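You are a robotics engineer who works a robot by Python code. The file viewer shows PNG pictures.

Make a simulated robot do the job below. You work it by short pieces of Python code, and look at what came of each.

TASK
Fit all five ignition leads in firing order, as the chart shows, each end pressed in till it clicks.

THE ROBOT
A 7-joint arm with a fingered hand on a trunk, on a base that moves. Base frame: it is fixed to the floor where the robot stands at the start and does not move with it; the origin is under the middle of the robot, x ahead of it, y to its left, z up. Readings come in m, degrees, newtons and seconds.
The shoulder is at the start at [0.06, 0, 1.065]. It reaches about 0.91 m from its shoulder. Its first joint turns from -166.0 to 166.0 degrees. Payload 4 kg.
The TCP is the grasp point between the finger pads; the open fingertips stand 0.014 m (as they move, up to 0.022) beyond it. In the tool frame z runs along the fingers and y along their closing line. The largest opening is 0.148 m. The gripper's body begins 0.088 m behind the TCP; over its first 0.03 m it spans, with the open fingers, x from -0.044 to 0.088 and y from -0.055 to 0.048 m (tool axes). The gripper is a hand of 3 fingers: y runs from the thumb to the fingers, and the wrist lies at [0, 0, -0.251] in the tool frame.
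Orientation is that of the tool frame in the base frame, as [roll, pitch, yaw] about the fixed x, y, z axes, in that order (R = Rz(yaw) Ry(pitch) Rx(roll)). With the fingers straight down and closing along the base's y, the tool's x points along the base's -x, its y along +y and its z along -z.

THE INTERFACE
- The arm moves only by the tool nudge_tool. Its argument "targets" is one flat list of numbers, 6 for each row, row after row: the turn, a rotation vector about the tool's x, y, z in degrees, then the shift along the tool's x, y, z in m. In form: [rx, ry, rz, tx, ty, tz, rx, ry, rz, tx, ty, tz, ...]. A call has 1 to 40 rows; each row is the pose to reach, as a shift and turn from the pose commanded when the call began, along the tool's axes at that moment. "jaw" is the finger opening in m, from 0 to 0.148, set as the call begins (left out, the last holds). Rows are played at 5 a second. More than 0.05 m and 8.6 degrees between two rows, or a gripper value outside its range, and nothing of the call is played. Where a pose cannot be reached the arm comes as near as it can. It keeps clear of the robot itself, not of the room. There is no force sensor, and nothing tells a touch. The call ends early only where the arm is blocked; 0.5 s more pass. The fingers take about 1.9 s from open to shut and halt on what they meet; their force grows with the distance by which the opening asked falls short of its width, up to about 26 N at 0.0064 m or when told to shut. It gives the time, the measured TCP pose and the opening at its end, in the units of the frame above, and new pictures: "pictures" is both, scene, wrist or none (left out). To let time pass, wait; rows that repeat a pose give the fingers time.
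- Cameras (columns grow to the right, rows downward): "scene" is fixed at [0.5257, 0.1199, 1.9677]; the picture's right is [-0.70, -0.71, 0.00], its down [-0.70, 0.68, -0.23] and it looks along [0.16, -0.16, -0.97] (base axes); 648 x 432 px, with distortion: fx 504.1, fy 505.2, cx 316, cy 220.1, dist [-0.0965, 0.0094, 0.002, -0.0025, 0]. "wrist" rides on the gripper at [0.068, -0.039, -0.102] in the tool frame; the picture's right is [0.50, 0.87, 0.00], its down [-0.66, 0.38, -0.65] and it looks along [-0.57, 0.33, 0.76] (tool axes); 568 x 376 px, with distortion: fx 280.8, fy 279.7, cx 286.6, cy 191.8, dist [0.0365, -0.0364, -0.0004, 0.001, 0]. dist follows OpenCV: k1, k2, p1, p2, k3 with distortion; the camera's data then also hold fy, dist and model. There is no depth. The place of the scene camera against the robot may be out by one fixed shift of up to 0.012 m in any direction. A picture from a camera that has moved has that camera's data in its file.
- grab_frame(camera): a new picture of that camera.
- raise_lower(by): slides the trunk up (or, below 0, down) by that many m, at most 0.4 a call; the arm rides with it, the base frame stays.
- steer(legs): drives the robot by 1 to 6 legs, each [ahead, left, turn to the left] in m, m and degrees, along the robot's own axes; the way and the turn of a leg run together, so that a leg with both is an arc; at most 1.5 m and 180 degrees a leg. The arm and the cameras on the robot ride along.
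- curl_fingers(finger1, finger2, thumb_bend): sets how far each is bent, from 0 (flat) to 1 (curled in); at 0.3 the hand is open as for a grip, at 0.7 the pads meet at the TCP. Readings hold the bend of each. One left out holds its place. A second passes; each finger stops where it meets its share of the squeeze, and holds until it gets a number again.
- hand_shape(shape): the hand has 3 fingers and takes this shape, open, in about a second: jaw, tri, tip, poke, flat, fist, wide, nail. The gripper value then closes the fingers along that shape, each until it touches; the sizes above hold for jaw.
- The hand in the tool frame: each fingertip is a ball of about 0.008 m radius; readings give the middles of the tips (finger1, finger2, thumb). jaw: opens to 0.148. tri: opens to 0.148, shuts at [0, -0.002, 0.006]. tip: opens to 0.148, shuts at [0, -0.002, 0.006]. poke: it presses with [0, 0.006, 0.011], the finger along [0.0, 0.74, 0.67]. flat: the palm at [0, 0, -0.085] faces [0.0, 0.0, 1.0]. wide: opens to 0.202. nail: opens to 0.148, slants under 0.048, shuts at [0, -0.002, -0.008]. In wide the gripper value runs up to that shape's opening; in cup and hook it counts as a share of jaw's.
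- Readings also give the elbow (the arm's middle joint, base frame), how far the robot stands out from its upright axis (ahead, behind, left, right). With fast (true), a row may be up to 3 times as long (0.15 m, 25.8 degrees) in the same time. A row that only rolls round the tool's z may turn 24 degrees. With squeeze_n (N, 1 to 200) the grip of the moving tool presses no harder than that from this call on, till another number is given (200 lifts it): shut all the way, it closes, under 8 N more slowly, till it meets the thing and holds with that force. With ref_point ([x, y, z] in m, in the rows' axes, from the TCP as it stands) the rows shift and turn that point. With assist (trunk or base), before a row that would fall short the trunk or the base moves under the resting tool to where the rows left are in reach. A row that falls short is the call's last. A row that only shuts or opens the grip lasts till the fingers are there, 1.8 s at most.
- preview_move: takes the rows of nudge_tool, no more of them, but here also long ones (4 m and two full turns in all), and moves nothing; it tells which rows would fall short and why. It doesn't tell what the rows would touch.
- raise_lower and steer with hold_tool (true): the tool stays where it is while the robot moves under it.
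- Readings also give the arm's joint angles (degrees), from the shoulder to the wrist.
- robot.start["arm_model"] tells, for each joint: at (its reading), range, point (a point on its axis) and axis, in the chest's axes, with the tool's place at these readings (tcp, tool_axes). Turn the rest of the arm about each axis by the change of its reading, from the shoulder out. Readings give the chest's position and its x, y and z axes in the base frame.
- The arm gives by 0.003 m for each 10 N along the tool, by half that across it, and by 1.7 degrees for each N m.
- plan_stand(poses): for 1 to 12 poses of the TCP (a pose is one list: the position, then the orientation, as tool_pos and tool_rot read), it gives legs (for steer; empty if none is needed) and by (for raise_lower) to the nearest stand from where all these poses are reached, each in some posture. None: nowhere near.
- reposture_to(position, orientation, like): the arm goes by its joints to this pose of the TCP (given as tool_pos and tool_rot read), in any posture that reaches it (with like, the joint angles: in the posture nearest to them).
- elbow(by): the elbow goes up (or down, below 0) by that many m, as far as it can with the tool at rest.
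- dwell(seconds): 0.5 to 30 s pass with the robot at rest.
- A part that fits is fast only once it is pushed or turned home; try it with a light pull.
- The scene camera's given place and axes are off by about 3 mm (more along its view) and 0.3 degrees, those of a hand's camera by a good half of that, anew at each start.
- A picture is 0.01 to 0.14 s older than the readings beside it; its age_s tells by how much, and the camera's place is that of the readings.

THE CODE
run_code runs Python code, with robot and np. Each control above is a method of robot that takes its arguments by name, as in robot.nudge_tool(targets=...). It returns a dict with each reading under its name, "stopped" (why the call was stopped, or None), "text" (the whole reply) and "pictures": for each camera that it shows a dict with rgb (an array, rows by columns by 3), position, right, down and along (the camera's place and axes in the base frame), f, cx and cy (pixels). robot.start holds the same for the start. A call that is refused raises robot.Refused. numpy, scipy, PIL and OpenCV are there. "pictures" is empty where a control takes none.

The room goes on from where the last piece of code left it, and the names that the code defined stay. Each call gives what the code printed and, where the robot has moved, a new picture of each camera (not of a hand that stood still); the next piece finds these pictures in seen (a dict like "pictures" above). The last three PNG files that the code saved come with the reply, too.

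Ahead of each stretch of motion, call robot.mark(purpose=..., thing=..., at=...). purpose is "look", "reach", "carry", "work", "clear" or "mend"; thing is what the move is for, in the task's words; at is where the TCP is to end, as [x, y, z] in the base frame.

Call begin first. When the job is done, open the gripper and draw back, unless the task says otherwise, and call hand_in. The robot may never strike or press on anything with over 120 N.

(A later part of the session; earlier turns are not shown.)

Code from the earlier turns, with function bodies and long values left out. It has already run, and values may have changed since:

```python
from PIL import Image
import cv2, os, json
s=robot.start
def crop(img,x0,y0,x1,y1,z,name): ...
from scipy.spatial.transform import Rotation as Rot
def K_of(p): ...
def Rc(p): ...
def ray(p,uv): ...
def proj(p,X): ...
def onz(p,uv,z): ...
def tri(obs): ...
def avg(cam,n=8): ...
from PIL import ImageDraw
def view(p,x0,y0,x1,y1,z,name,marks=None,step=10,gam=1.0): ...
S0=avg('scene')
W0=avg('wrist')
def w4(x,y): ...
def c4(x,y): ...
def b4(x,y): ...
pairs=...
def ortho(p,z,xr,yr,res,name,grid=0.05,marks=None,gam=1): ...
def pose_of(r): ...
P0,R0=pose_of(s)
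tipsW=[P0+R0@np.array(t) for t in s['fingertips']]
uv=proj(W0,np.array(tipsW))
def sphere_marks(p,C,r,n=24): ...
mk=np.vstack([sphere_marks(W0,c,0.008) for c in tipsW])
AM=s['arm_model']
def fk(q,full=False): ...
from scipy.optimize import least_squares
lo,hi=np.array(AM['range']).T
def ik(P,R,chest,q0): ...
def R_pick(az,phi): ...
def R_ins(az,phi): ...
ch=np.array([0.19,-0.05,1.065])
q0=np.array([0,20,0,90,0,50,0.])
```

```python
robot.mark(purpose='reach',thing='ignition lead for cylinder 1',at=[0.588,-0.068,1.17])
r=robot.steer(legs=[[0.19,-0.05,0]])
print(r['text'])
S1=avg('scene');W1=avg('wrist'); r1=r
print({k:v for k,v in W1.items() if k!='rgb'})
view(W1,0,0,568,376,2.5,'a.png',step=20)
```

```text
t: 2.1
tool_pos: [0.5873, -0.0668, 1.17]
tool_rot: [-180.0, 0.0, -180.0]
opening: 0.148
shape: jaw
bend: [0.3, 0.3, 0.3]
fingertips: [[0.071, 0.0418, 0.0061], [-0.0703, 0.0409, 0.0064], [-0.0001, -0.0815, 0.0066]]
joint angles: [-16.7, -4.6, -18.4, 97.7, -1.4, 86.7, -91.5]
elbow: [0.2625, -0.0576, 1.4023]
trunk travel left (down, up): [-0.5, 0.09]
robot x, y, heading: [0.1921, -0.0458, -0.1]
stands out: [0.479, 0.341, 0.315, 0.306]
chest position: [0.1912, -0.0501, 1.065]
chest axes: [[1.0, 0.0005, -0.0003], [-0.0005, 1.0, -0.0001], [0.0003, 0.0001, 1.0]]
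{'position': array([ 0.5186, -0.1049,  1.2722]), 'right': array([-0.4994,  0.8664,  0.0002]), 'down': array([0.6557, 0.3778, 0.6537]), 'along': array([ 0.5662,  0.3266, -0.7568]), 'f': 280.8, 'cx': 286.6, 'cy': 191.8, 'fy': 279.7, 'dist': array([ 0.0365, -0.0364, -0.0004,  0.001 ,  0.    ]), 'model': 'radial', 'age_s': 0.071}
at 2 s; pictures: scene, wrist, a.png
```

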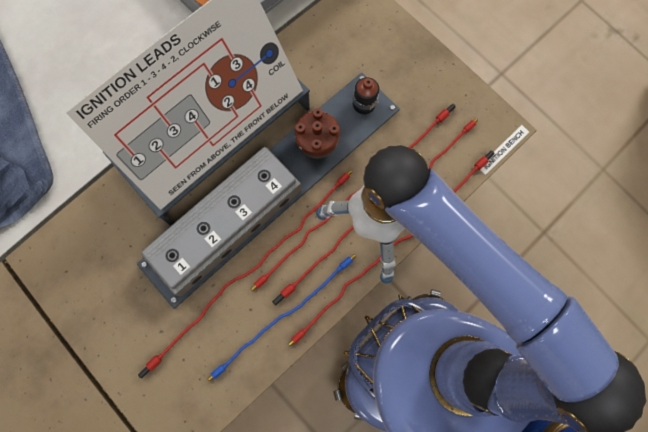

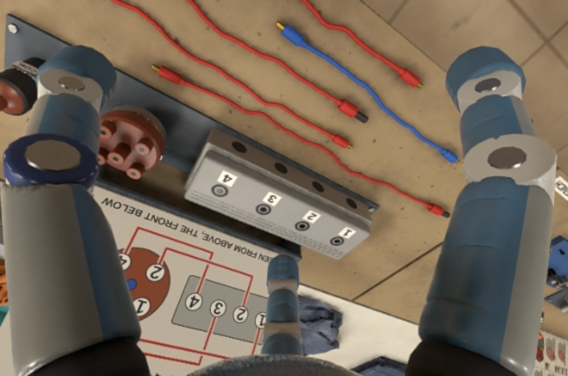

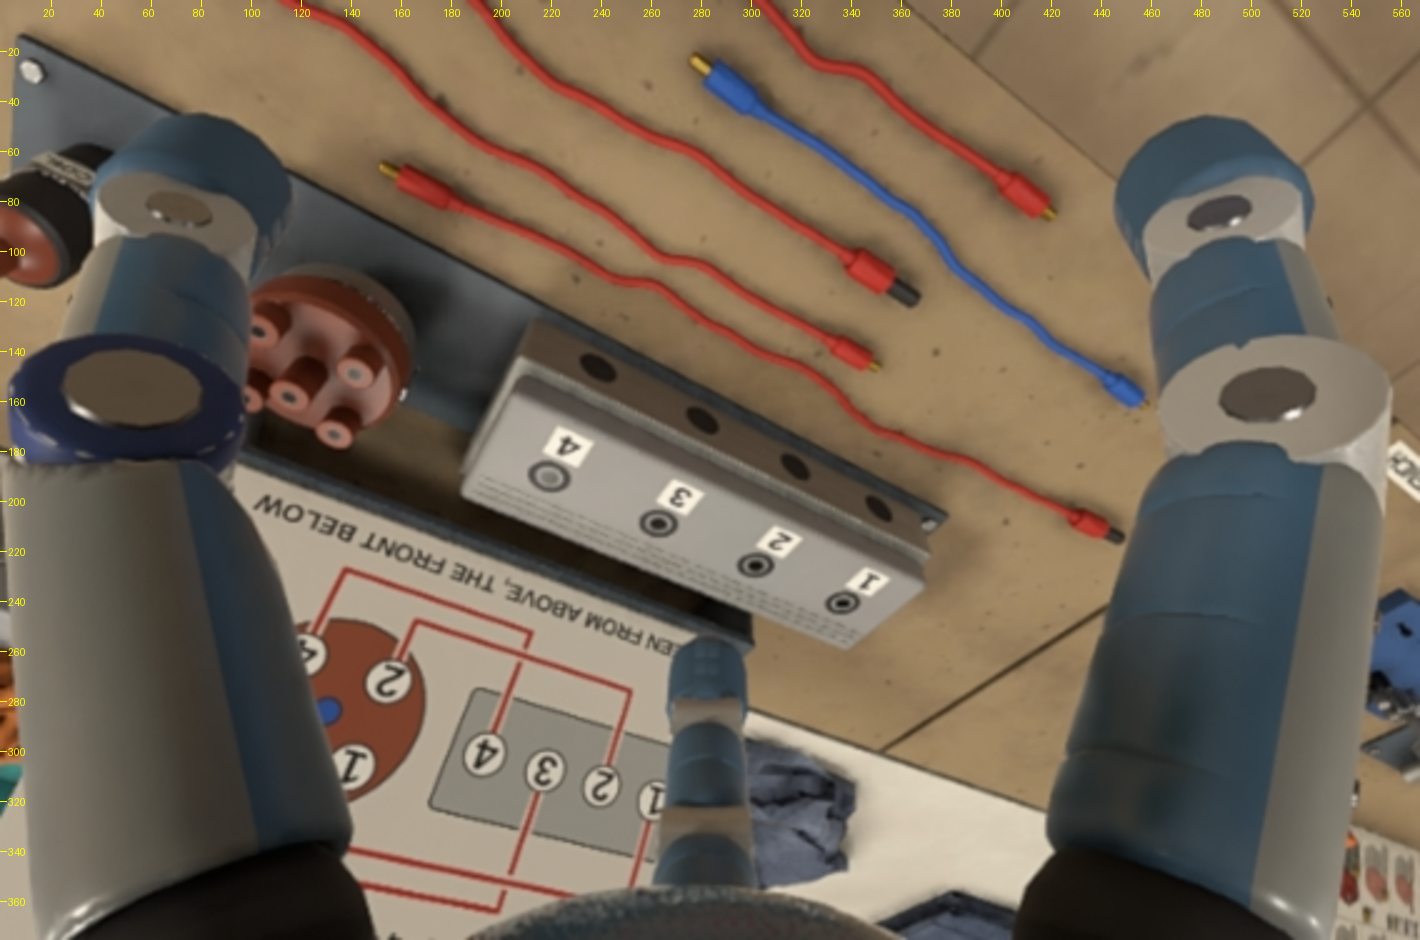

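```python
view(W1,90,100,180,190,11,'a.png')
def blob(p,uv,rad,sign=-1,it=4,ch=None):
    g=p['rgb'].astype(float); g=g.mean(2) if ch is None else g[...,ch]
    u,v=uv
    for _ in range(it):
        xs=np.linspace(-rad,rad,21);X,Y=np.meshgrid(xs,xs);m=X**2+Y**2<=rad**2
        val=sign*cv2.remap(g.astype(np.float32),(u+X).astype(np.float32),(v+Y).astype(np.float32),cv2.INTER_CUBIC)
        ring=m&(X**2+Y**2>=(0.8*rad)**2)
        base=np.median(val[ring]); pk=val[m].max()
        w=np.clip(val-(base+0.35*(pk-base)),0,None)*m
        u+= (w*X).sum()/w.sum(); v+=(w*Y).sum()/w.sum()
    return np.array([u,v])
def w25(x,y): return (x/2.5-.5,y/2.5-.5)
F={}
def add(name,vw,uv): F.setdefault(name,{})[vw]=np.array(uv,float)
V={'S':S0,'W0':W0,'W1':W1}
for n,uv in dict(p1=c4(249,461),p2=c4(373,354),p3=c4(496,247),p4=c4(616,144)).items(): add(n,'S',blob(S0,uv,3.6))
for n,uv in dict(t1=(299.8,126.6),t3=(317.4,111.7),t4=(333.7,127.9),t2=(316,142.9),tc=(316.8,125.1),co=(367.9,81.6)).items(): add(n,'S',blob(S0,uv,3.0))
for n,uv in dict(p4=w4(335,607),p3=w4(496,660),p2=w4(640,709)).items(): add(n,'W0',blob(W0,uv,3.0))
for n,uv in dict(p3=w25(658,523),p2=w25(755,565),p1=w25(842,602)).items(): add(n,'W1',blob(W1,uv,3.0))
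add('p4','W1',w25(549,476))
for n,(a,b,c) in dict(s1=(c4(562,679),w4(880,422),w25(936,352)),s2=(c4(790,266),w4(374,337),w25(559,279)),s3=(c4(294,880),w4(1111,556),w25(1085,450))).items():
    add(n,'S',blob(S0,a,3));add(n,'W0',blob(W0,b,3));add(n,'W1',blob(W1,c,3))
add('scr1','S',blob(S0,c4(254,638),3.5,1));add('scr1','W0',blob(W0,w4(912,630),3.5,1));add('scr1','W1',blob(W1,w25(928,523),3.5,1))
add('scr2','S',blob(S0,(392,106.7),4.5,1));add('scr2','W1',blob(W1,w25(32,71),8,1))
for n,uv in dict(t1=w25(336,434),t2=w25(354,374),tc=w25(289,397),t4=w25(258,331)).items(): add(n,'W1',blob(W1,uv,4.0,-1,ch=0))
for n,o in F.items():
    if len(o)>1:
        print(n,*tri([(V[k],uv) for k,uv in o.items()]), tri([(V[k],uv) for k,uv in o.items() if k!='S'])[0] if len(o)>2 else '')
view(W1,190,160,360,260,7,'b.png',marks=[o['W1'] for o in F.values() if 'W1' in o])
view(W1,90,100,180,190,11,'a.png',marks=[o['W1'] for o in F.values() if 'W1' in o])
view(W1,260,10,440,160,6,'c.png')
```

```text
p1 [0.871  0.2211 0.8897] [array([-0. , -0.2]), array([ 0.2, -0.1])] 
p2 [0.8676 0.131  0.8914] [array([ 0.4, -0.5]), array([ 0.8, -0.1]), array([-0.2,  0.2])] [0.8612 0.1271 0.8971]
p3 [0.8649 0.0424 0.8912] [array([ 0.4, -0.5]), array([ 0.8, -0.2]), array([-0.2,  0.4])] [0.8578 0.0396 0.8976]
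p4 [ 0.8618 -0.0466  0.8908] [array([ 0.6, -0.4]), array([ 1. , -0.3]), array([-0.3,  0.6])] [ 0.8526 -0.0482  0.8991]
t1 [ 0.8864 -0.1825  0.9021] [array([ 0.2, -0.2]), array([0.5, 0. ])] 
t4 [ 0.83   -0.2357  0.9021] [array([ 0.3, -0.3]), array([0.8, 0.2])] 
t2 [ 0.8318 -0.1808  0.9018] [array([ 0.1, -0.2]), array([0.4, 0. ])] 
tc [ 0.858  -0.2088  0.9145] [array([ 0.2, -0.2]), array([0.4, 0.1])] 
s1 [0.6784 0.1816 0.7945] [array([ 0.2, -0.4]), array([ 0.7, -0. ]), array([-0.3,  0.1])] [0.6761 0.1785 0.7992]
s2 [ 0.7683 -0.0855  0.796 ] [array([-0.7, -3.1]), array([-1.4,  2.1]), array([ 5. , -4.6])] [ 0.8124 -0.088   0.7398]
s3 [0.7027 0.368  0.7944] [array([ 0.1, -0.7]), array([ 0.7, -0.1]), array([-0.1,  0. ])] [0.7005 0.363  0.799 ]
scr1 [0.8157 0.2935 0.8122] [array([-0.1, -0.1]), array([-0.9, -1.3]), array([1.3, 1.3])] [0.817  0.2946 0.8108]
scr2 [ 0.796  -0.4172  0.8014] [array([ 0.5, -0.2]), array([0.9, 0.7])]
at 2 s; pictures: b.png, a.png, c.png
```

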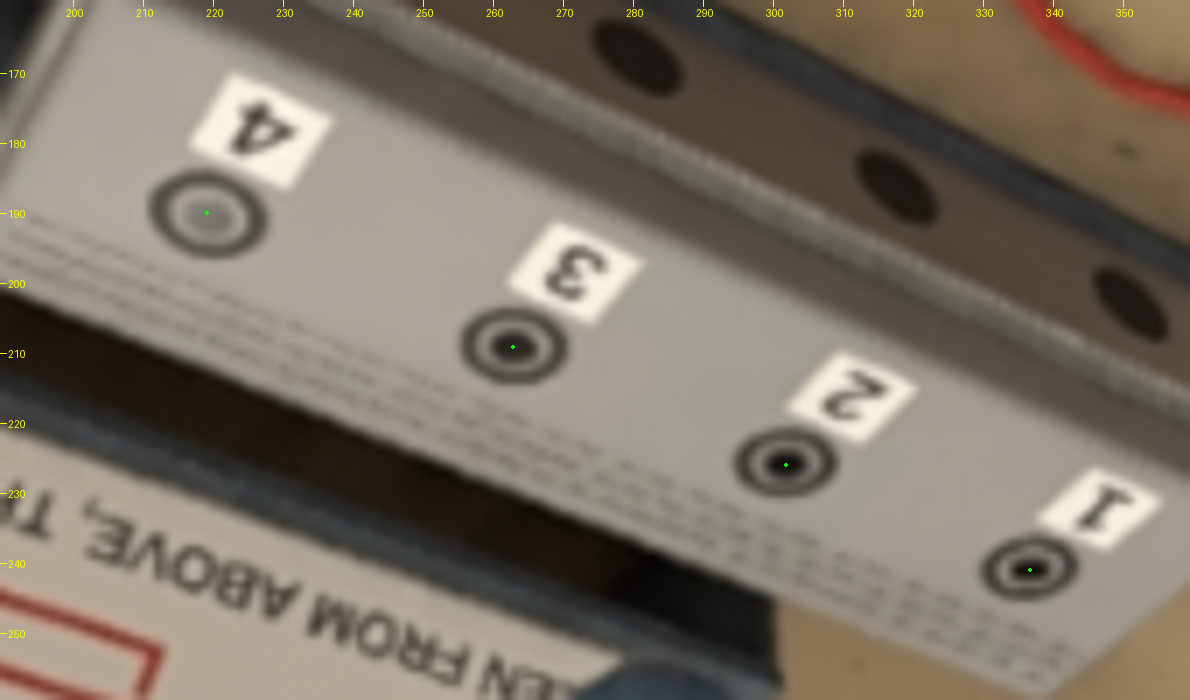

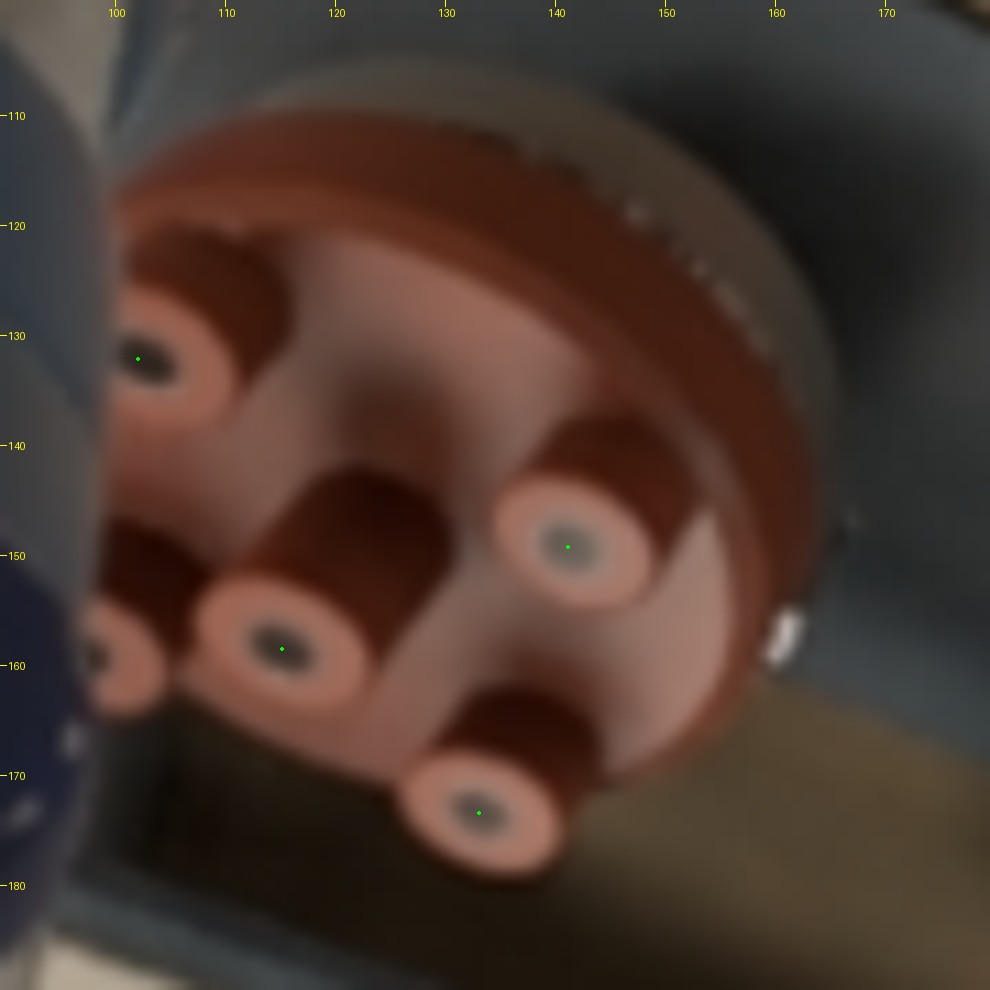

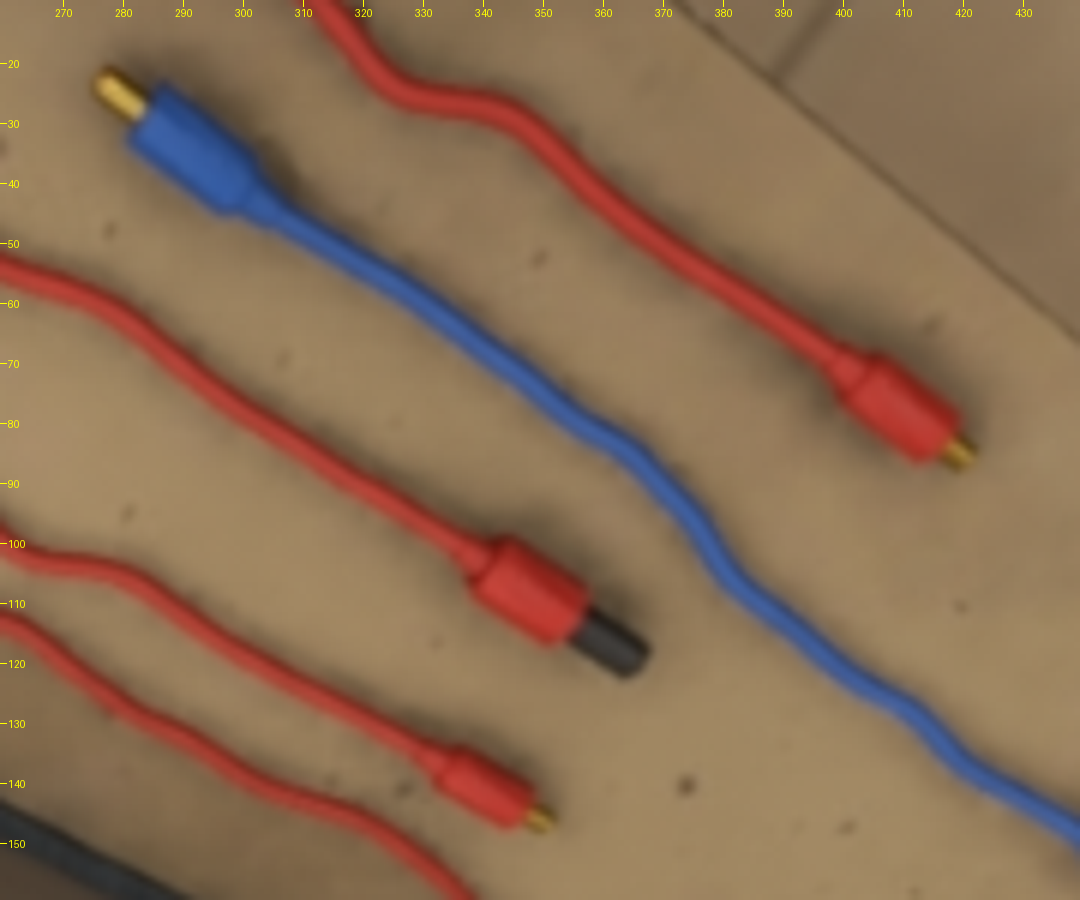

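```python
from scipy.interpolate import PchipInterpolator, CubicSpline
def Rq(psi,tau,rho=0):
    ps,ta=np.radians([psi,tau]); x=np.array([np.cos(ps),np.sin(ps),0]); n=np.array([-np.sin(ps),np.cos(ps),0]); Z=np.array([0,0,1.])
    z=np.sin(ta)*n-np.cos(ta)*Z; R=np.c_[x,np.cross(z,x),z]
    return Rot.from_rotvec(n*np.radians(rho)).as_matrix()@R
# state: q=[x,y,z,psi,tau,rho] of the commanded TCP
CMD=np.array([0.5868,-0.0672,1.1703,180,0,0.])
LAST=r
def PR(q): return np.array(q[:3]),Rq(*q[3:6])
def dist(a,b):
    Pa,Ra=PR(a);Pb,Rb=PR(b); return np.linalg.norm(Pa-Pb),np.degrees(Rot.from_matrix(Ra.T@Rb).magnitude())
def plan(wps,v=0.042,w=7.5,ramp=3,ref=None,q0=None):
    """smooth path through the waypoints (TCP poses); ref: tool point that is interpolated"""
    Q=np.array([CMD if q0 is None else q0]+[np.array(x,float) for x in wps])
    ref=np.zeros(3) if ref is None else np.array(ref)
    Qr=Q.copy()
    for q in Qr: q[:3]+=Rq(*q[3:6])@ref
    seg=[max(dist(a,b)[0]/v,dist(a,b)[1]/w,1e-3) for a,b in zip(Q[:-1],Q[1:])]
    u=np.r_[0,np.cumsum(seg)]; f0=PchipInterpolator(u,Qr)
    def f(x):
        o=f0(x).copy()
        for q in o: q[:3]-=Rq(*q[3:6])@ref
        return o
    uu=np.linspace(0,u[-1],300); D=f(uu)
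    c=np.r_[0,np.cumsum([max(dist(a,b)[0]/v,dist(a,b)[1]/w,1e-9) for a,b in zip(D[:-1],D[1:])])]
    L=c[-1]; n=1
    while True:
        k=np.arange(1,n+1); sp=np.minimum(1,np.minimum(k,n+1-k)/(ramp+0.))
        if sp.sum()>=L: break
        n+=1
    return f(np.interp(np.cumsum(sp)/sp.sum()*L,c,uu))
def rows_of(path,q0=None):
    P0,R0=PR(CMD if q0 is None else q0); out=[]
    for q in path:
        P,R=PR(q); out+=list(np.degrees(Rot.from_matrix(R0.T@R).as_rotvec()))+list(R0.T@(P-P0))
    return [float(x) for x in out]
def show(r):
    P,R=pose_of(r);Pc,Rc_=PR(CMD)
    print('t',r['t'],'stopped',r['stopped'],'pos',P,'err mm',np.round((P-Pc)*1000,1),'rot err',np.round(np.degrees(Rot.from_matrix(R@Rc_.T).as_rotvec()),2),'open',r['opening'],'bend',r['bend'],'\n tips',r['fingertips'],'\n q',r['joint angles'],'chest',r['chest position'])
def play(path,**kw):
    global CMD,LAST
    path=list(path)
    while path:
        part,path=path[:40],path[40:]
        r=robot.nudge_tool(targets=rows_of(part),**kw); LAST=r; kw={}
        CMD=np.array(part[-1])
        if r['stopped']:
            print('STOPPED',r['text']); break
    show(r); return r
def tcp_for(G,psi,tau,rho,off): return np.r_[np.array(G)-Rq(psi,tau,rho)@np.array(off),psi,tau,rho]
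PIN=np.array([0,0.0104,0.011])
hov=tcp_for([0.740,0.385,0.865],0,45,0,PIN)
path=plan([[0.68,0.20,1.05,75,26,0],hov])
print(len(path),hov)
pv=robot.preview_move(targets=rows_of(path)); print(pv['text'])
```

```text
27 [ 0.74    0.3846  0.8801  0.     45.      0.    ]
every row is in reach
fingertips at the last pose, as now bent (base frame): [[0.81, 0.36, 0.847], [0.668, 0.36, 0.847], [0.739, 0.447, 0.934]]
at 2 s; pictures: scene, wrist
```

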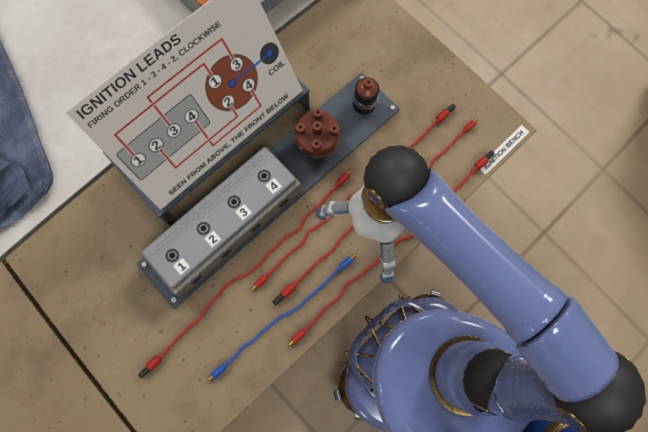

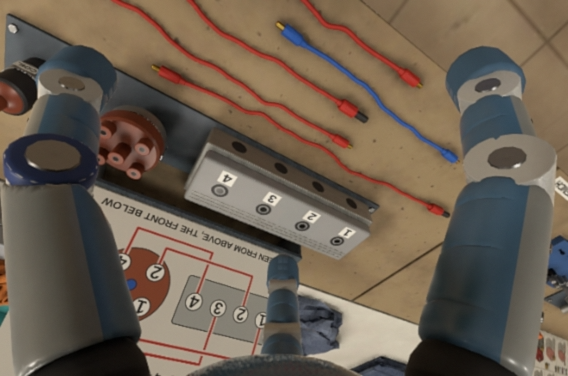

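```python
robot.mark(purpose='reach',thing='plug boot of ignition lead 1',at=list(hov[:3]))
r=play(path,jaw=0.036)
W2=avg('wrist');S2=avg('scene');r2=r
view(W2,0,0,568,376,2.5,'a.png',step=20)
```

```text
t 8.0 stopped None pos [0.7381 0.3856 0.879 ] err mm [-1.9  1.  -1.1] rot err [-0.1 -0.1 -0. ] open 0.035 bend [0.6, 0.6, 0.6] 
 tips [[0.0219, 0.0132, 0.0064], [-0.0218, 0.0126, 0.0058], [-0.0001, -0.0256, 0.0059]] 
 q [-32.2, 51.7, -7.0, 80.3, 69.3, 47.4, 69.2] chest [0.1907, -0.05, 1.065]
at 8 s; pictures: scene, wrist, a.png
```

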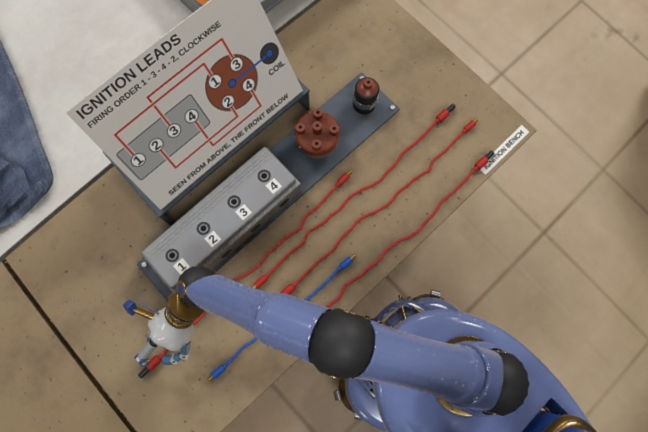

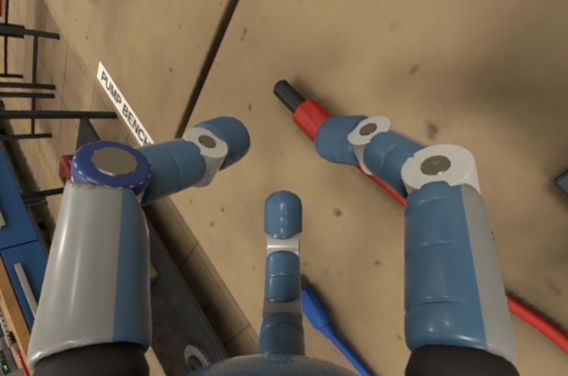

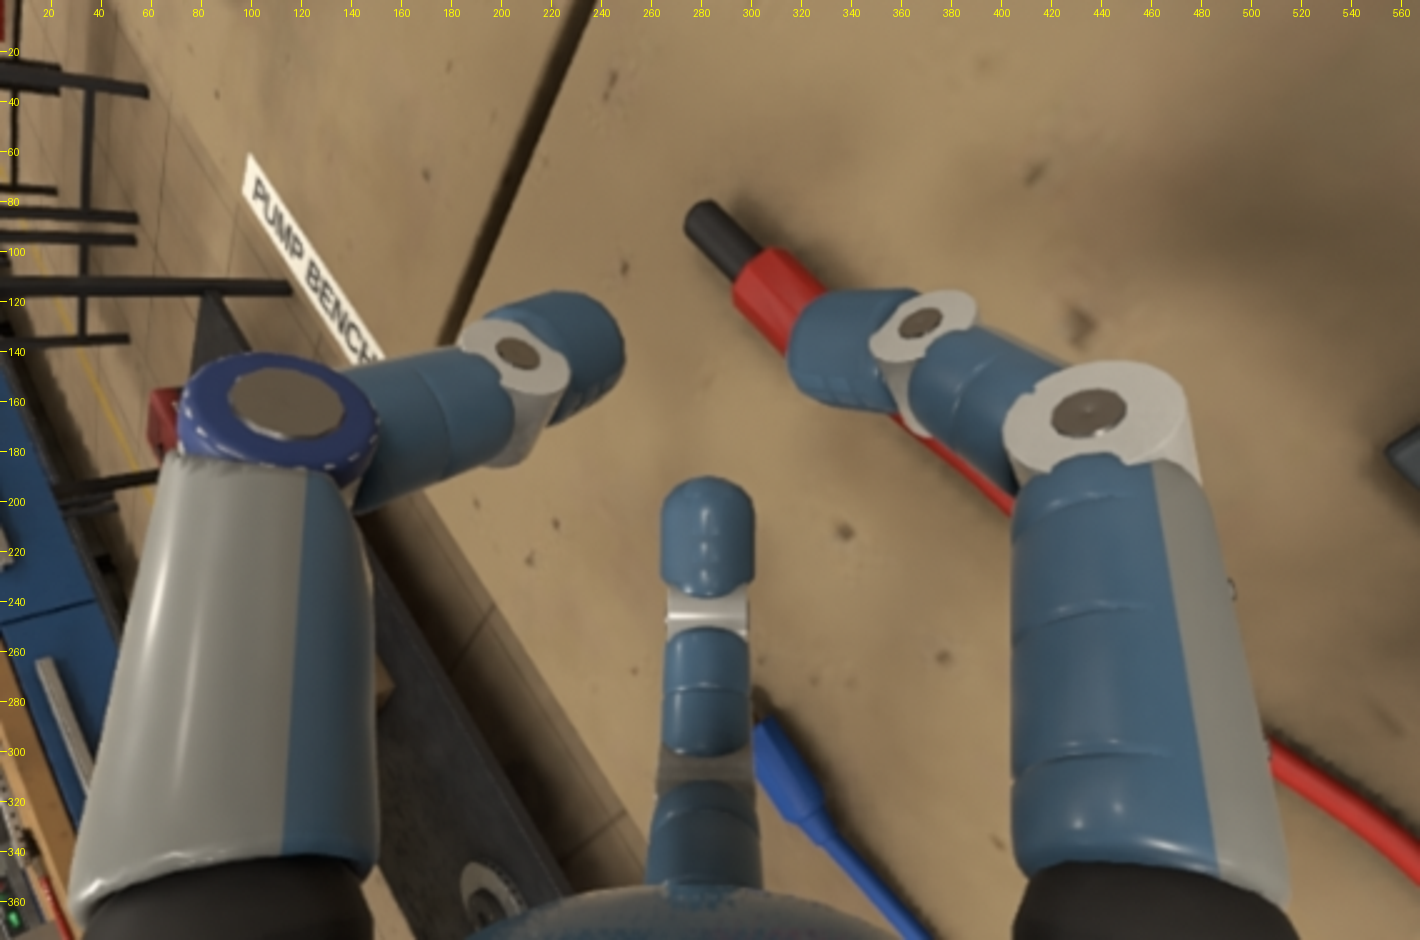

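```python
def toolcam(p,r):
    # camera in the tool frame from one picture+reading (rotation is good, position noisy)
    P,R=pose_of(r); return R.T@(p['position']-P), Rc(p)@R
for p,rr in ((W0,s),(W1,r1),(W2,r2)): print(*toolcam(p,rr))
TC=dict(W2); TC['position']=np.array([0.068,-0.039,-0.102]); 
Rm=np.mean([toolcam(p,rr)[1] for p,rr in ((W0,s),(W1,r1),(W2,r2))],0); U,_,Vt=np.linalg.svd(Rm); Rm=U@Vt
TC['right'],TC['down'],TC['along']=Rm
def onplane(p,uv,n,d):
    D=ray(p,uv);o=p['position'];return o+D*(d-o@n)/(D@n)
e1=np.array([np.cos(np.radians(30)),0.5,0]); n1=np.array([0.5,-np.cos(np.radians(30)),0])
for nm,uv,off in (('distal',w25(920,322),0.0095),('mid',w25(1089,412),0.0115)):
    X=onplane(TC,uv,n1,off); print(nm,X@e1,X[2])
for nm,uv,off in (('distal open',(420+420/6-.5,30+331/6-.5),0.0095),('mid open',(420+521/6-.5,30+767/6-.5),0.0115)):
    X=onplane(TC,uv,n1,off); print(nm,X@e1,X[2])
for nm,uv,off in (('th distal',w25(517,353),0.0095),('th mid',w25(287,402),0.0115)):
    X=onplane(TC,uv,np.array([1,0,0.]),off); print(nm,X)
mk=np.vstack([sphere_marks(TC,np.array(c),0.008) for c in r2['fingertips']])
view(W2,170,60,410,260,5,'a.png',marks=mk,gam=0.8)
view(S2,110,270,240,400,8,'b.png',gam=0.8)
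```

```text
[ 0.0702 -0.0381 -0.1031] [[ 0.4992  0.8665 -0.    ]
 [-0.6561  0.3779 -0.6532]
 [-0.566   0.3261  0.7571]]
[ 0.0687 -0.0381 -0.1022] [[ 0.4994  0.8664 -0.0002]
 [-0.6557  0.3778 -0.6537]
 [-0.5662  0.3266  0.7568]]
[ 0.0688 -0.041  -0.1032] [[ 0.4992  0.8665  0.0006]
 [-0.6546  0.3777 -0.6549]
 [-0.5676  0.3264  0.7557]]
distal 0.040017278181309304 -0.008156671268788565
mid 0.051385471725466224 -0.041627182393922386
distal open 0.07688047514460104 -0.015367781659803195
mid open 0.06440896505963833 -0.04814093241634754
th distal [ 0.0095 -0.038  -0.0151]
th mid [ 0.0115 -0.0563 -0.0433]
at 8 s; pictures: a.png, b.png
```

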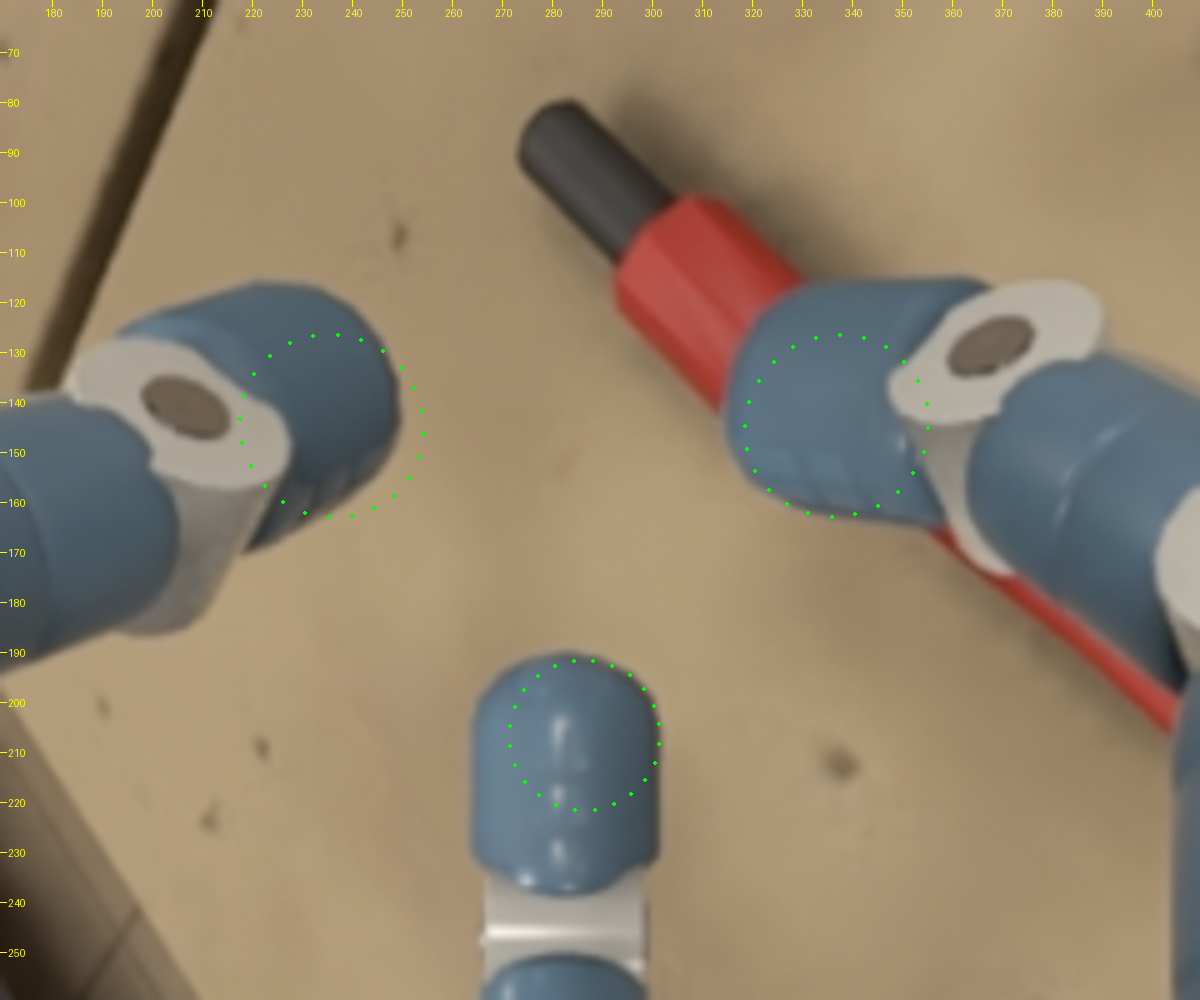

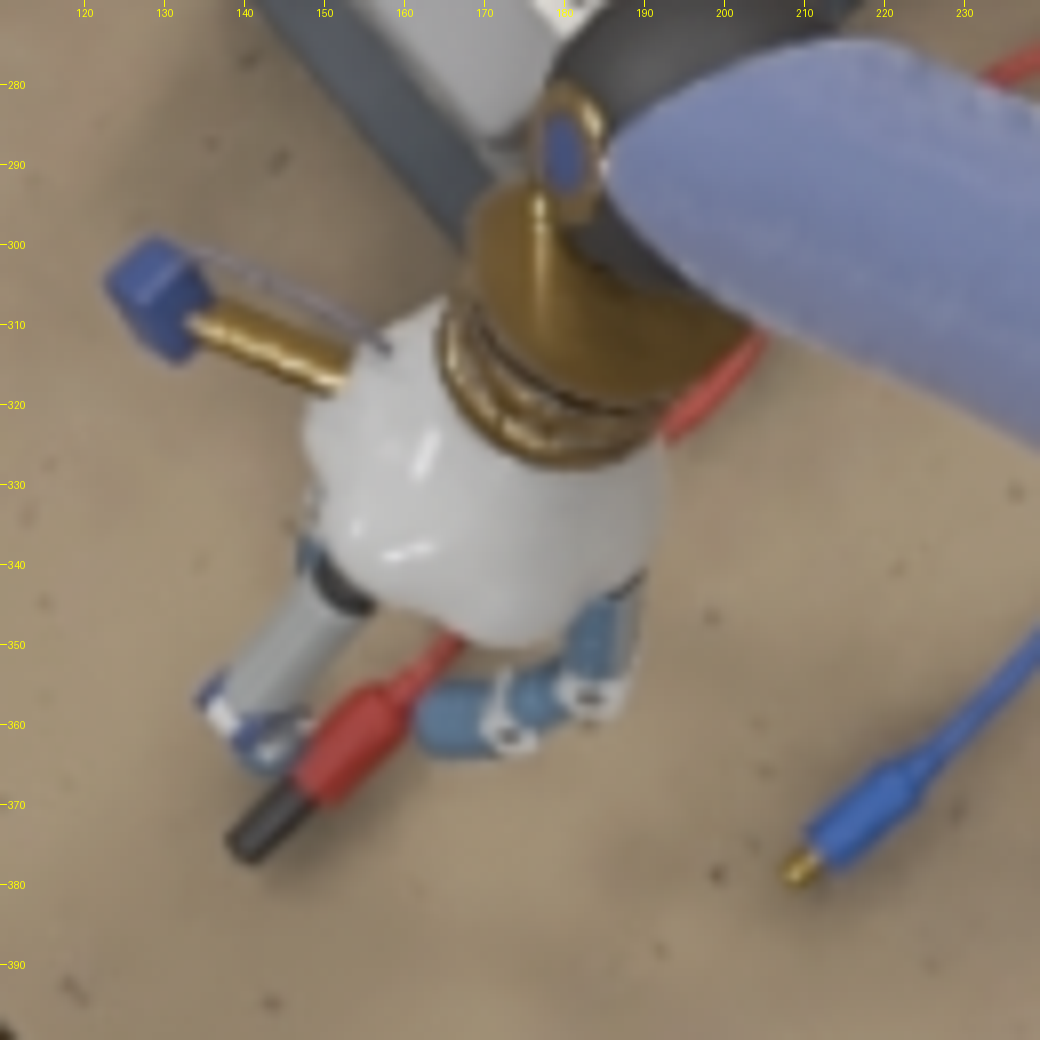

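```python
V['W2']=W2
del F['s2']['W1']; del F['scr1']
cand=[(249,107),(431,129),(413,68),(377,262),(222,209),(211,224),(170,69),(244,33),(338,212),(190,201)]
for i,c in enumerate(cand):
    uv=blob(W2,c,6 if i in(1,2,7,8) else 4); X=onz(W2,uv,0.798)
    print(i,np.round(uv,1),X,np.round(proj(S0,X+[0.002,0.004,-0.004]),1),np.round(proj(W0,X),1),np.round(proj(W1,X),1))
Xs=np.array([onz(W2,c,0.798) for c in cand])
def hp(p,s=6,k=5):
    g=p['rgb'].astype(np.float32); q=dict(p); q['rgb']=np.clip(128+k*(g-cv2.GaussianBlur(g,(0,0),s)),0,255).astype(np.uint8); return q
view(hp(S0),100,310,240,430,8,'a.png',marks=proj(S0,Xs+[0.002,0.004,-0.004]))
view(hp(W0),320,190,420,290,9,'b.png',marks=proj(W0,Xs))
```

```text
0 [249.5 106.9] [0.7001 0.4901 0.798 ] [142.1 398.6] [395.  244.5] [470.4 206.3]
1 [432.8 129. ] [0.7803 0.3659 0.798 ] [159.9 333.7] [338.8 246.1] [405.2 208.6]
2 [413.2  69.7] [0.7969 0.3978 0.798 ] [144.9 338.2] [344.5 253. ] [409.8 217.6]
3 [376.6 262.5] [0.692  0.3264 0.798 ] [198.  349.9] [347.5 221.5] [422.5 176.1]
4 [222.  209.2] [0.5914 0.4604 0.798 ] [183.7 425.8] [418.4 215.8] [506.7 168.2]
5 [211.4 223.8] [0.5625 0.4625 0.798 ] [191.7 436.3] [428.6 208.6] [520.7 158.6]
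6 [170.   69.7] [0.6574 0.6078 0.798 ] [115.6 450.3] [439.1 249.7] [518.6 212.9]
7 [244.5  31.7] [0.7441 0.5297 0.798 ] [116.6 396.3] [394.3 257.6] [465.4 223.4]
8 [337.7 212.5] [0.6956 0.3708 0.798 ] [182.5 362.6] [360.7 228.4] [435.8 185.3]
9 [190.1 201. ] [0.5544 0.5041 0.798 ] [180.3 452.5] [443.8 212.8] [536.4 164.2]
at 8 s; pictures: a.png, b.png
```

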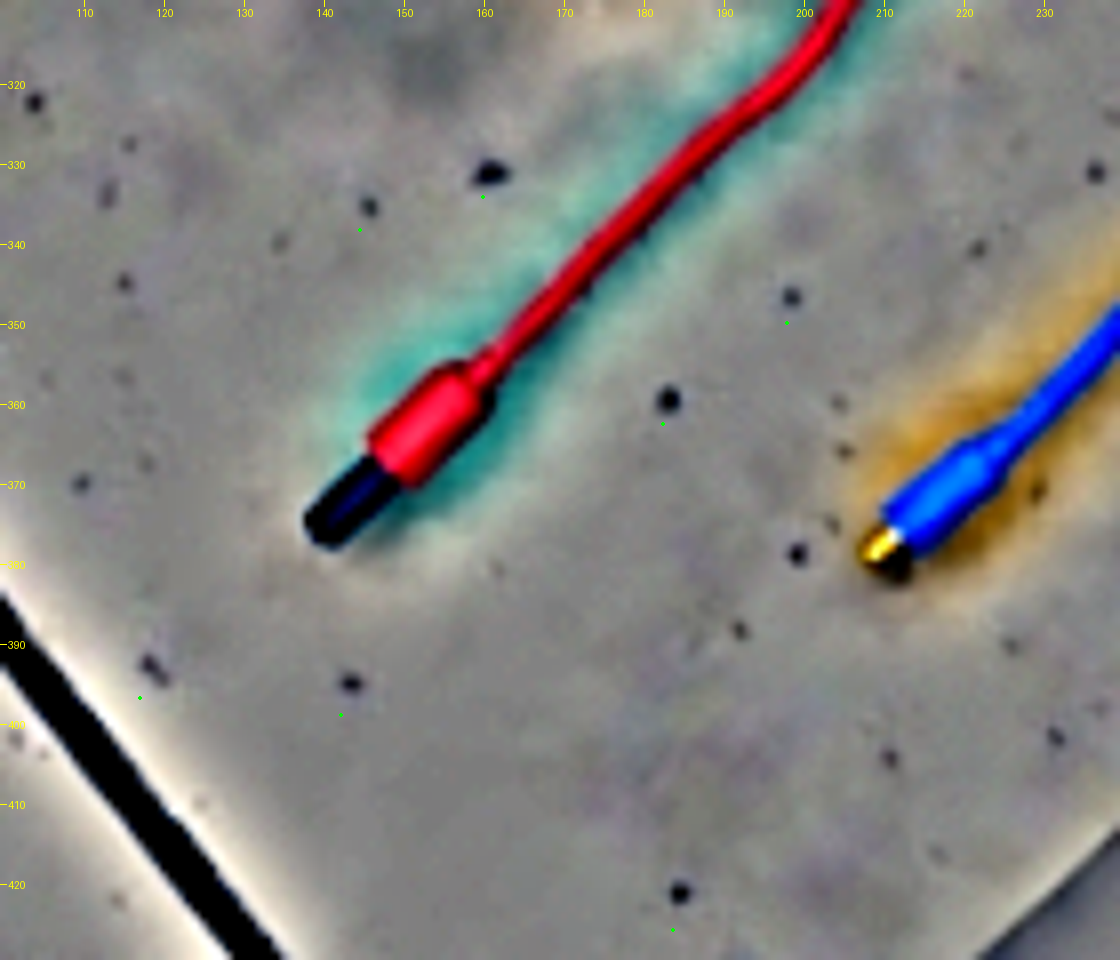

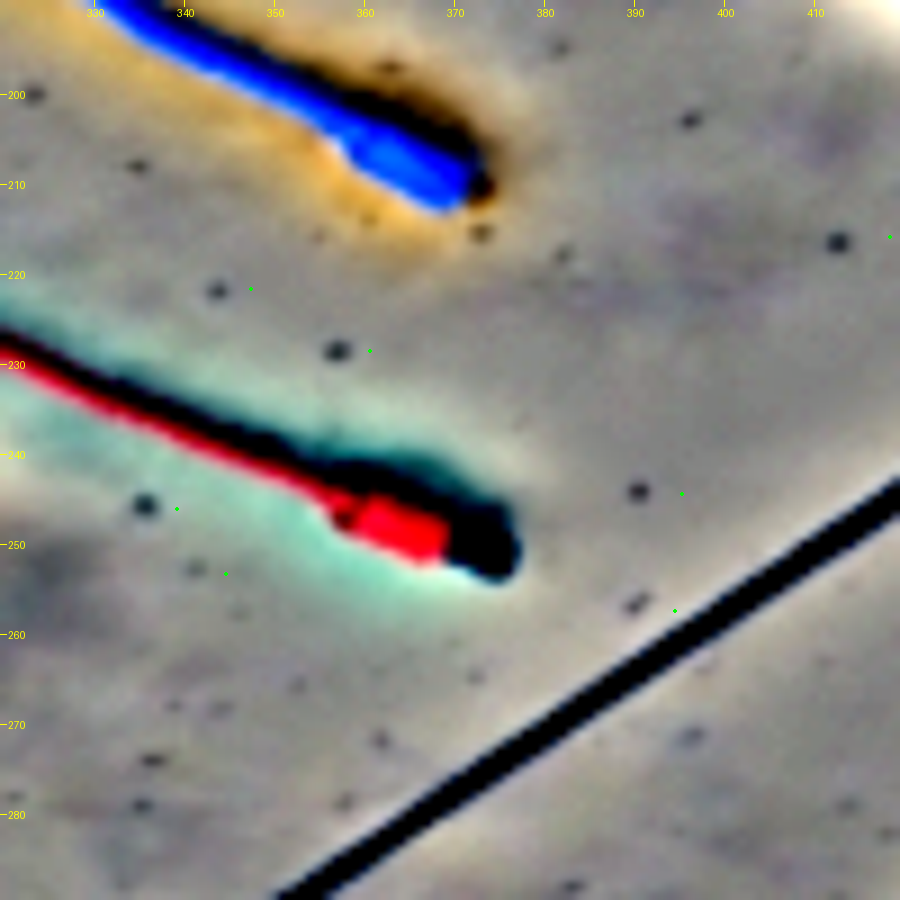

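```python
m={0:((143.3,395),(390.4,244)),1:((160.7,331),(335.5,245.6)),2:((145.6,335.3),(341.2,252.7)),3:((198.4,346.6),(343.6,221.8)),4:((184.5,421),(412.5,216.5)),7:((118.7,393),(390,256.6))}
for i,(a,b) in m.items():
    add('s2_%d'%i,'W2',blob(W2,cand[i],7 if i in(1,2,7,8) else 4)); add('s2_%d'%i,'S',blob(S0,a,3.5)); add('s2_%d'%i,'W0',blob(W0,b,2.5))
add('s3','W2',blob(W2,cand[8],7))
RD={'W0':s,'W1':r1,'W2':r2}   # readings per wrist view
def campose(p,d,dr):
    q=dict(p); q['position']=np.array(p['position'])+d
    M=Rc(p); U,_,Vt=np.linalg.svd(M); M=U@Vt@Rot.from_rotvec(dr).as_matrix().T
    q['right'],q['down'],q['along']=M; return q
def specks(p,thr=4,s1=1.0,s2=3.0):
    g=p['rgb'].astype(np.float32); L=g.mean(2)
    d=cv2.GaussianBlur(L,(0,0),s2)-cv2.GaussianBlur(L,(0,0),s1)
    n=g/np.maximum(g.sum(2,keepdims=True),1)
    tab=(abs(n[...,0]-0.405)<0.04)&(abs(n[...,2]-0.258)<0.04)&(L>55)
    tab=cv2.erode(tab.astype(np.uint8),np.ones((9,9),np.uint8))>0
    mx=(d==cv2.dilate(d,np.ones((7,7),np.uint8)))&(d>thr)&tab
    return np.array([blob(p,(x,y),2.5*s1+.5) for y,x in zip(*np.nonzero(mx)) if 5<x<L.shape[1]-6 and 5<y<L.shape[0]-6])
CAL=dict(sd=np.zeros(3),sr=np.zeros(3),wd=np.zeros(3),wr=np.zeros(3),zb=0.797); NOISE={}
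def fixed(vw,cal=None,noise=None):
    cal=cal or CAL; p=V[vw]
    if vw.startswith('S'): return campose(p,cal['sd'],cal['sr'])
    R=pose_of(RD[vw])[1]; nz=(noise or NOISE).get(vw,np.zeros(6))
    return campose(p,R@cal['wd']+nz[:3],R@cal['wr']+nz[3:])
PT={}
def BA(verbose=True):
    global CAL,NOISE,PT
    names=[n for n,o in F.items() if len(o)>1]; wv=[k for k in V if k.startswith('W') and any(k in F[n] for n in names)]
    X0=[PT[n] if n in PT else tri([(fixed(k),uv) for k,uv in F[n].items()])[0] for n in names]
    x0=np.r_[CAL['sd'],CAL['sr'],CAL['wd'],CAL['wr'],CAL['zb'],np.concatenate([NOISE.get(k,np.zeros(6)) for k in wv]),np.ravel(X0)]
    obs={k:([i for i,n in enumerate(names) if k in F[n]],np.array([F[n][k] for n in names if k in F[n]])) for k in ['S']+wv}
    tb=[i for i,n in enumerate(names) if n.startswith('s') and not n.startswith('scr')]
    pl=[i for i,n in enumerate(names) if n in('p1','p2','p3','p4')]; tw=[i for i,n in enumerate(names) if n in('t1','t2','t3','t4')]
    def un(x):
        return dict(sd=x[:3],sr=x[3:6],wd=x[6:9],wr=x[9:12],zb=x[12]),{k:x[13+6*i:19+6*i] for i,k in enumerate(wv)},x[13+6*len(wv):].reshape(-1,3)
    def res(x,det=False):
        cal,nz,X=un(x); out=[];D={}
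        for k,(ii,uv) in obs.items():
            e=proj(fixed(k,cal,nz),X[ii])-uv; D[k]=(ii,e); e=e/0.3; out.append((e/np.sqrt(np.sqrt(1+(e**2).sum(1,keepdims=True)/4))).ravel())
        if det: return D
        out+=[cal['sd']/0.007,cal['sr']/0.004,cal['wd']/0.0015,cal['wr']/0.002,(X[tb,2]-cal['zb'])/0.0001,(X[pl,2]-X[pl,2].mean())/0.0001,(X[tw,2]-X[tw,2].mean())/0.0001]
        out+=[[(cal['wd']@Rm[0]-0.00185+0.135*(np.cross(cal['wr'],Rm[2])@Rm[0]))/0.0003]]
        for k in wv: out+=[nz[k][:3]/0.0008,nz[k][3:]/0.001]
        return np.concatenate(out)
    o=least_squares(res,x0,x_scale=0.001)
    CAL,NOISE,X=un(o.x); PT=dict(zip(names,X))
    if verbose:
        print({k:np.round(np.array(v)*1000,1) for k,v in CAL.items()},'cost',o.cost)
        for k,(ii,e) in res(o.x,True).items(): print(k,len(ii),'rms',np.round(np.sqrt((e**2).mean()),2),np.round(NOISE.get(k,np.zeros(6))*1000,1),[(names[i],np.round(x,1)) for i,x in zip(ii,e) if np.hypot(*x)>1])
        for n in names:
            if not n.startswith('s'): print(n,PT[n])
BA()
SP=specks(S0,thr=2.5); print(len(SP))
```

```text
{'sd': array([-0.9, -0.6, -3.7]), 'sr': array([ 1. ,  0.7, -2.3]), 'wd': array([ 0.4,  1.5, -1.6]), 'wr': array([-2.2, -0.2, -2.6]), 'zb': np.float64(801.5)} cost 6.761084792567036
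S 18 rms 0.07 [0. 0. 0. 0. 0. 0.] []
W0 12 rms 0.09 [-0.1  0.4  0.   0.7  0.1  0.1] []
W1 11 rms 0.07 [-0.1  0.1  0.4 -0.2 -0.1  0.3] []
W2 7 rms 0.05 [ 0.2 -0.4 -0.4 -0.1 -0.3  0.2] []
p1 [0.8655 0.2199 0.8975]
p2 [0.8624 0.1321 0.8975]
p3 [0.8596 0.0442 0.8975]
p4 [ 0.8562 -0.0439  0.8975]
t1 [ 0.8791 -0.1782  0.9116]
t4 [ 0.8236 -0.2306  0.9116]
t2 [ 0.8253 -0.1765  0.9116]
tc [ 0.8512 -0.204   0.9237]
230
at 8 s; pictures: none, as the robot has not moved
```

```python
def automatch(vw,tol=1.5,s1=1.0,thr=2.5,maxn=25):
    pv=fixed(vw); ps=fixed('S'); X=onz(ps,SP,CAL['zb'])
    ok=(X[:,0]>0.52)&(X[:,0]<1.1)&(X[:,1]<0.53)&(X[:,1]>-0.62)&((X-pv['position'])@pv['along']>0.03)
    Y=(X-pv['position'])@Rc(pv).T; ok&=(np.hypot(Y[:,0],Y[:,1])/np.maximum(Y[:,2],1e-6)<1.15)
    uv=proj(pv,X); Q=specks(V[vw],thr,s1,3*s1); c=0
    if len(Q)==0: return 0
    g=S0['rgb'].astype(np.float32).mean(2); d=cv2.GaussianBlur(g,(0,0),3)-cv2.GaussianBlur(g,(0,0),1)
    order=np.argsort([-d[int(round(v)),int(round(u))] for u,v in SP])
    for i in order:
        if not ok[i]: continue
        dd=np.linalg.norm(Q-uv[i],axis=1); j=dd.argmin()
        if dd[j]<tol and c<maxn:
            add('sa%d'%i,'S',SP[i]); add('sa%d'%i,vw,Q[j]); c+=1
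    return c
print(automatch('W0',1.0),automatch('W1',1.0),automatch('W2',2.0,1.6,1.5))
import time; t0=time.time(); BA(); print(time.time()-t0)
```

```text
25 21 11
{'sd': array([-1.5, -0.5, -4.1]), 'sr': array([ 1.2,  0.2, -2.7]), 'wd': array([ 0.4,  1.4, -1.4]), 'wr': array([-2.4, -0.4, -3.3]), 'zb': np.float64(801.4)} cost 18.861558787817536
S 52 rms 0.1 [0. 0. 0. 0. 0. 0.] []
W0 37 rms 0.11 [ 0.1  0.4 -0.2  0.7 -0.2  0.1] []
W1 32 rms 0.11 [-0.3 -0.1  0.7 -0.1 -0.2  0.6] []
W2 18 rms 0.07 [ 0.2 -0.3 -0.4 -0.  -0.4 -0.1] []
p1 [0.8653 0.2202 0.8976]
p2 [0.8623 0.1323 0.8977]
p3 [0.8594 0.0445 0.8976]
p4 [ 0.8561 -0.0436  0.8976]
t1 [ 0.8786 -0.1778  0.9122]
t4 [ 0.8233 -0.2303  0.9122]
t2 [ 0.8249 -0.1762  0.9122]
tc [ 0.8508 -0.2037  0.9243]
3.445803642272949
at 8 s; pictures: none, as the robot has not moved
```

```python
_=ortho(fixed('W2'),0.811,(0.70,0.78),(0.37,0.48),0.0001,'a.png',grid=0.01,gam=0.8)
_=ortho(fixed('S'),0.811,(0.70,0.78),(0.37,0.48),0.0001,'b.png',grid=0.01,gam=0.8)
_=ortho(fixed('W1'),0.810,(0.53,0.73),(-0.10,0.19),0.0002,'c.png',grid=0.01,gam=0.8)
```

```text
at 8 s; pictures: a.png, b.png, c.png
```

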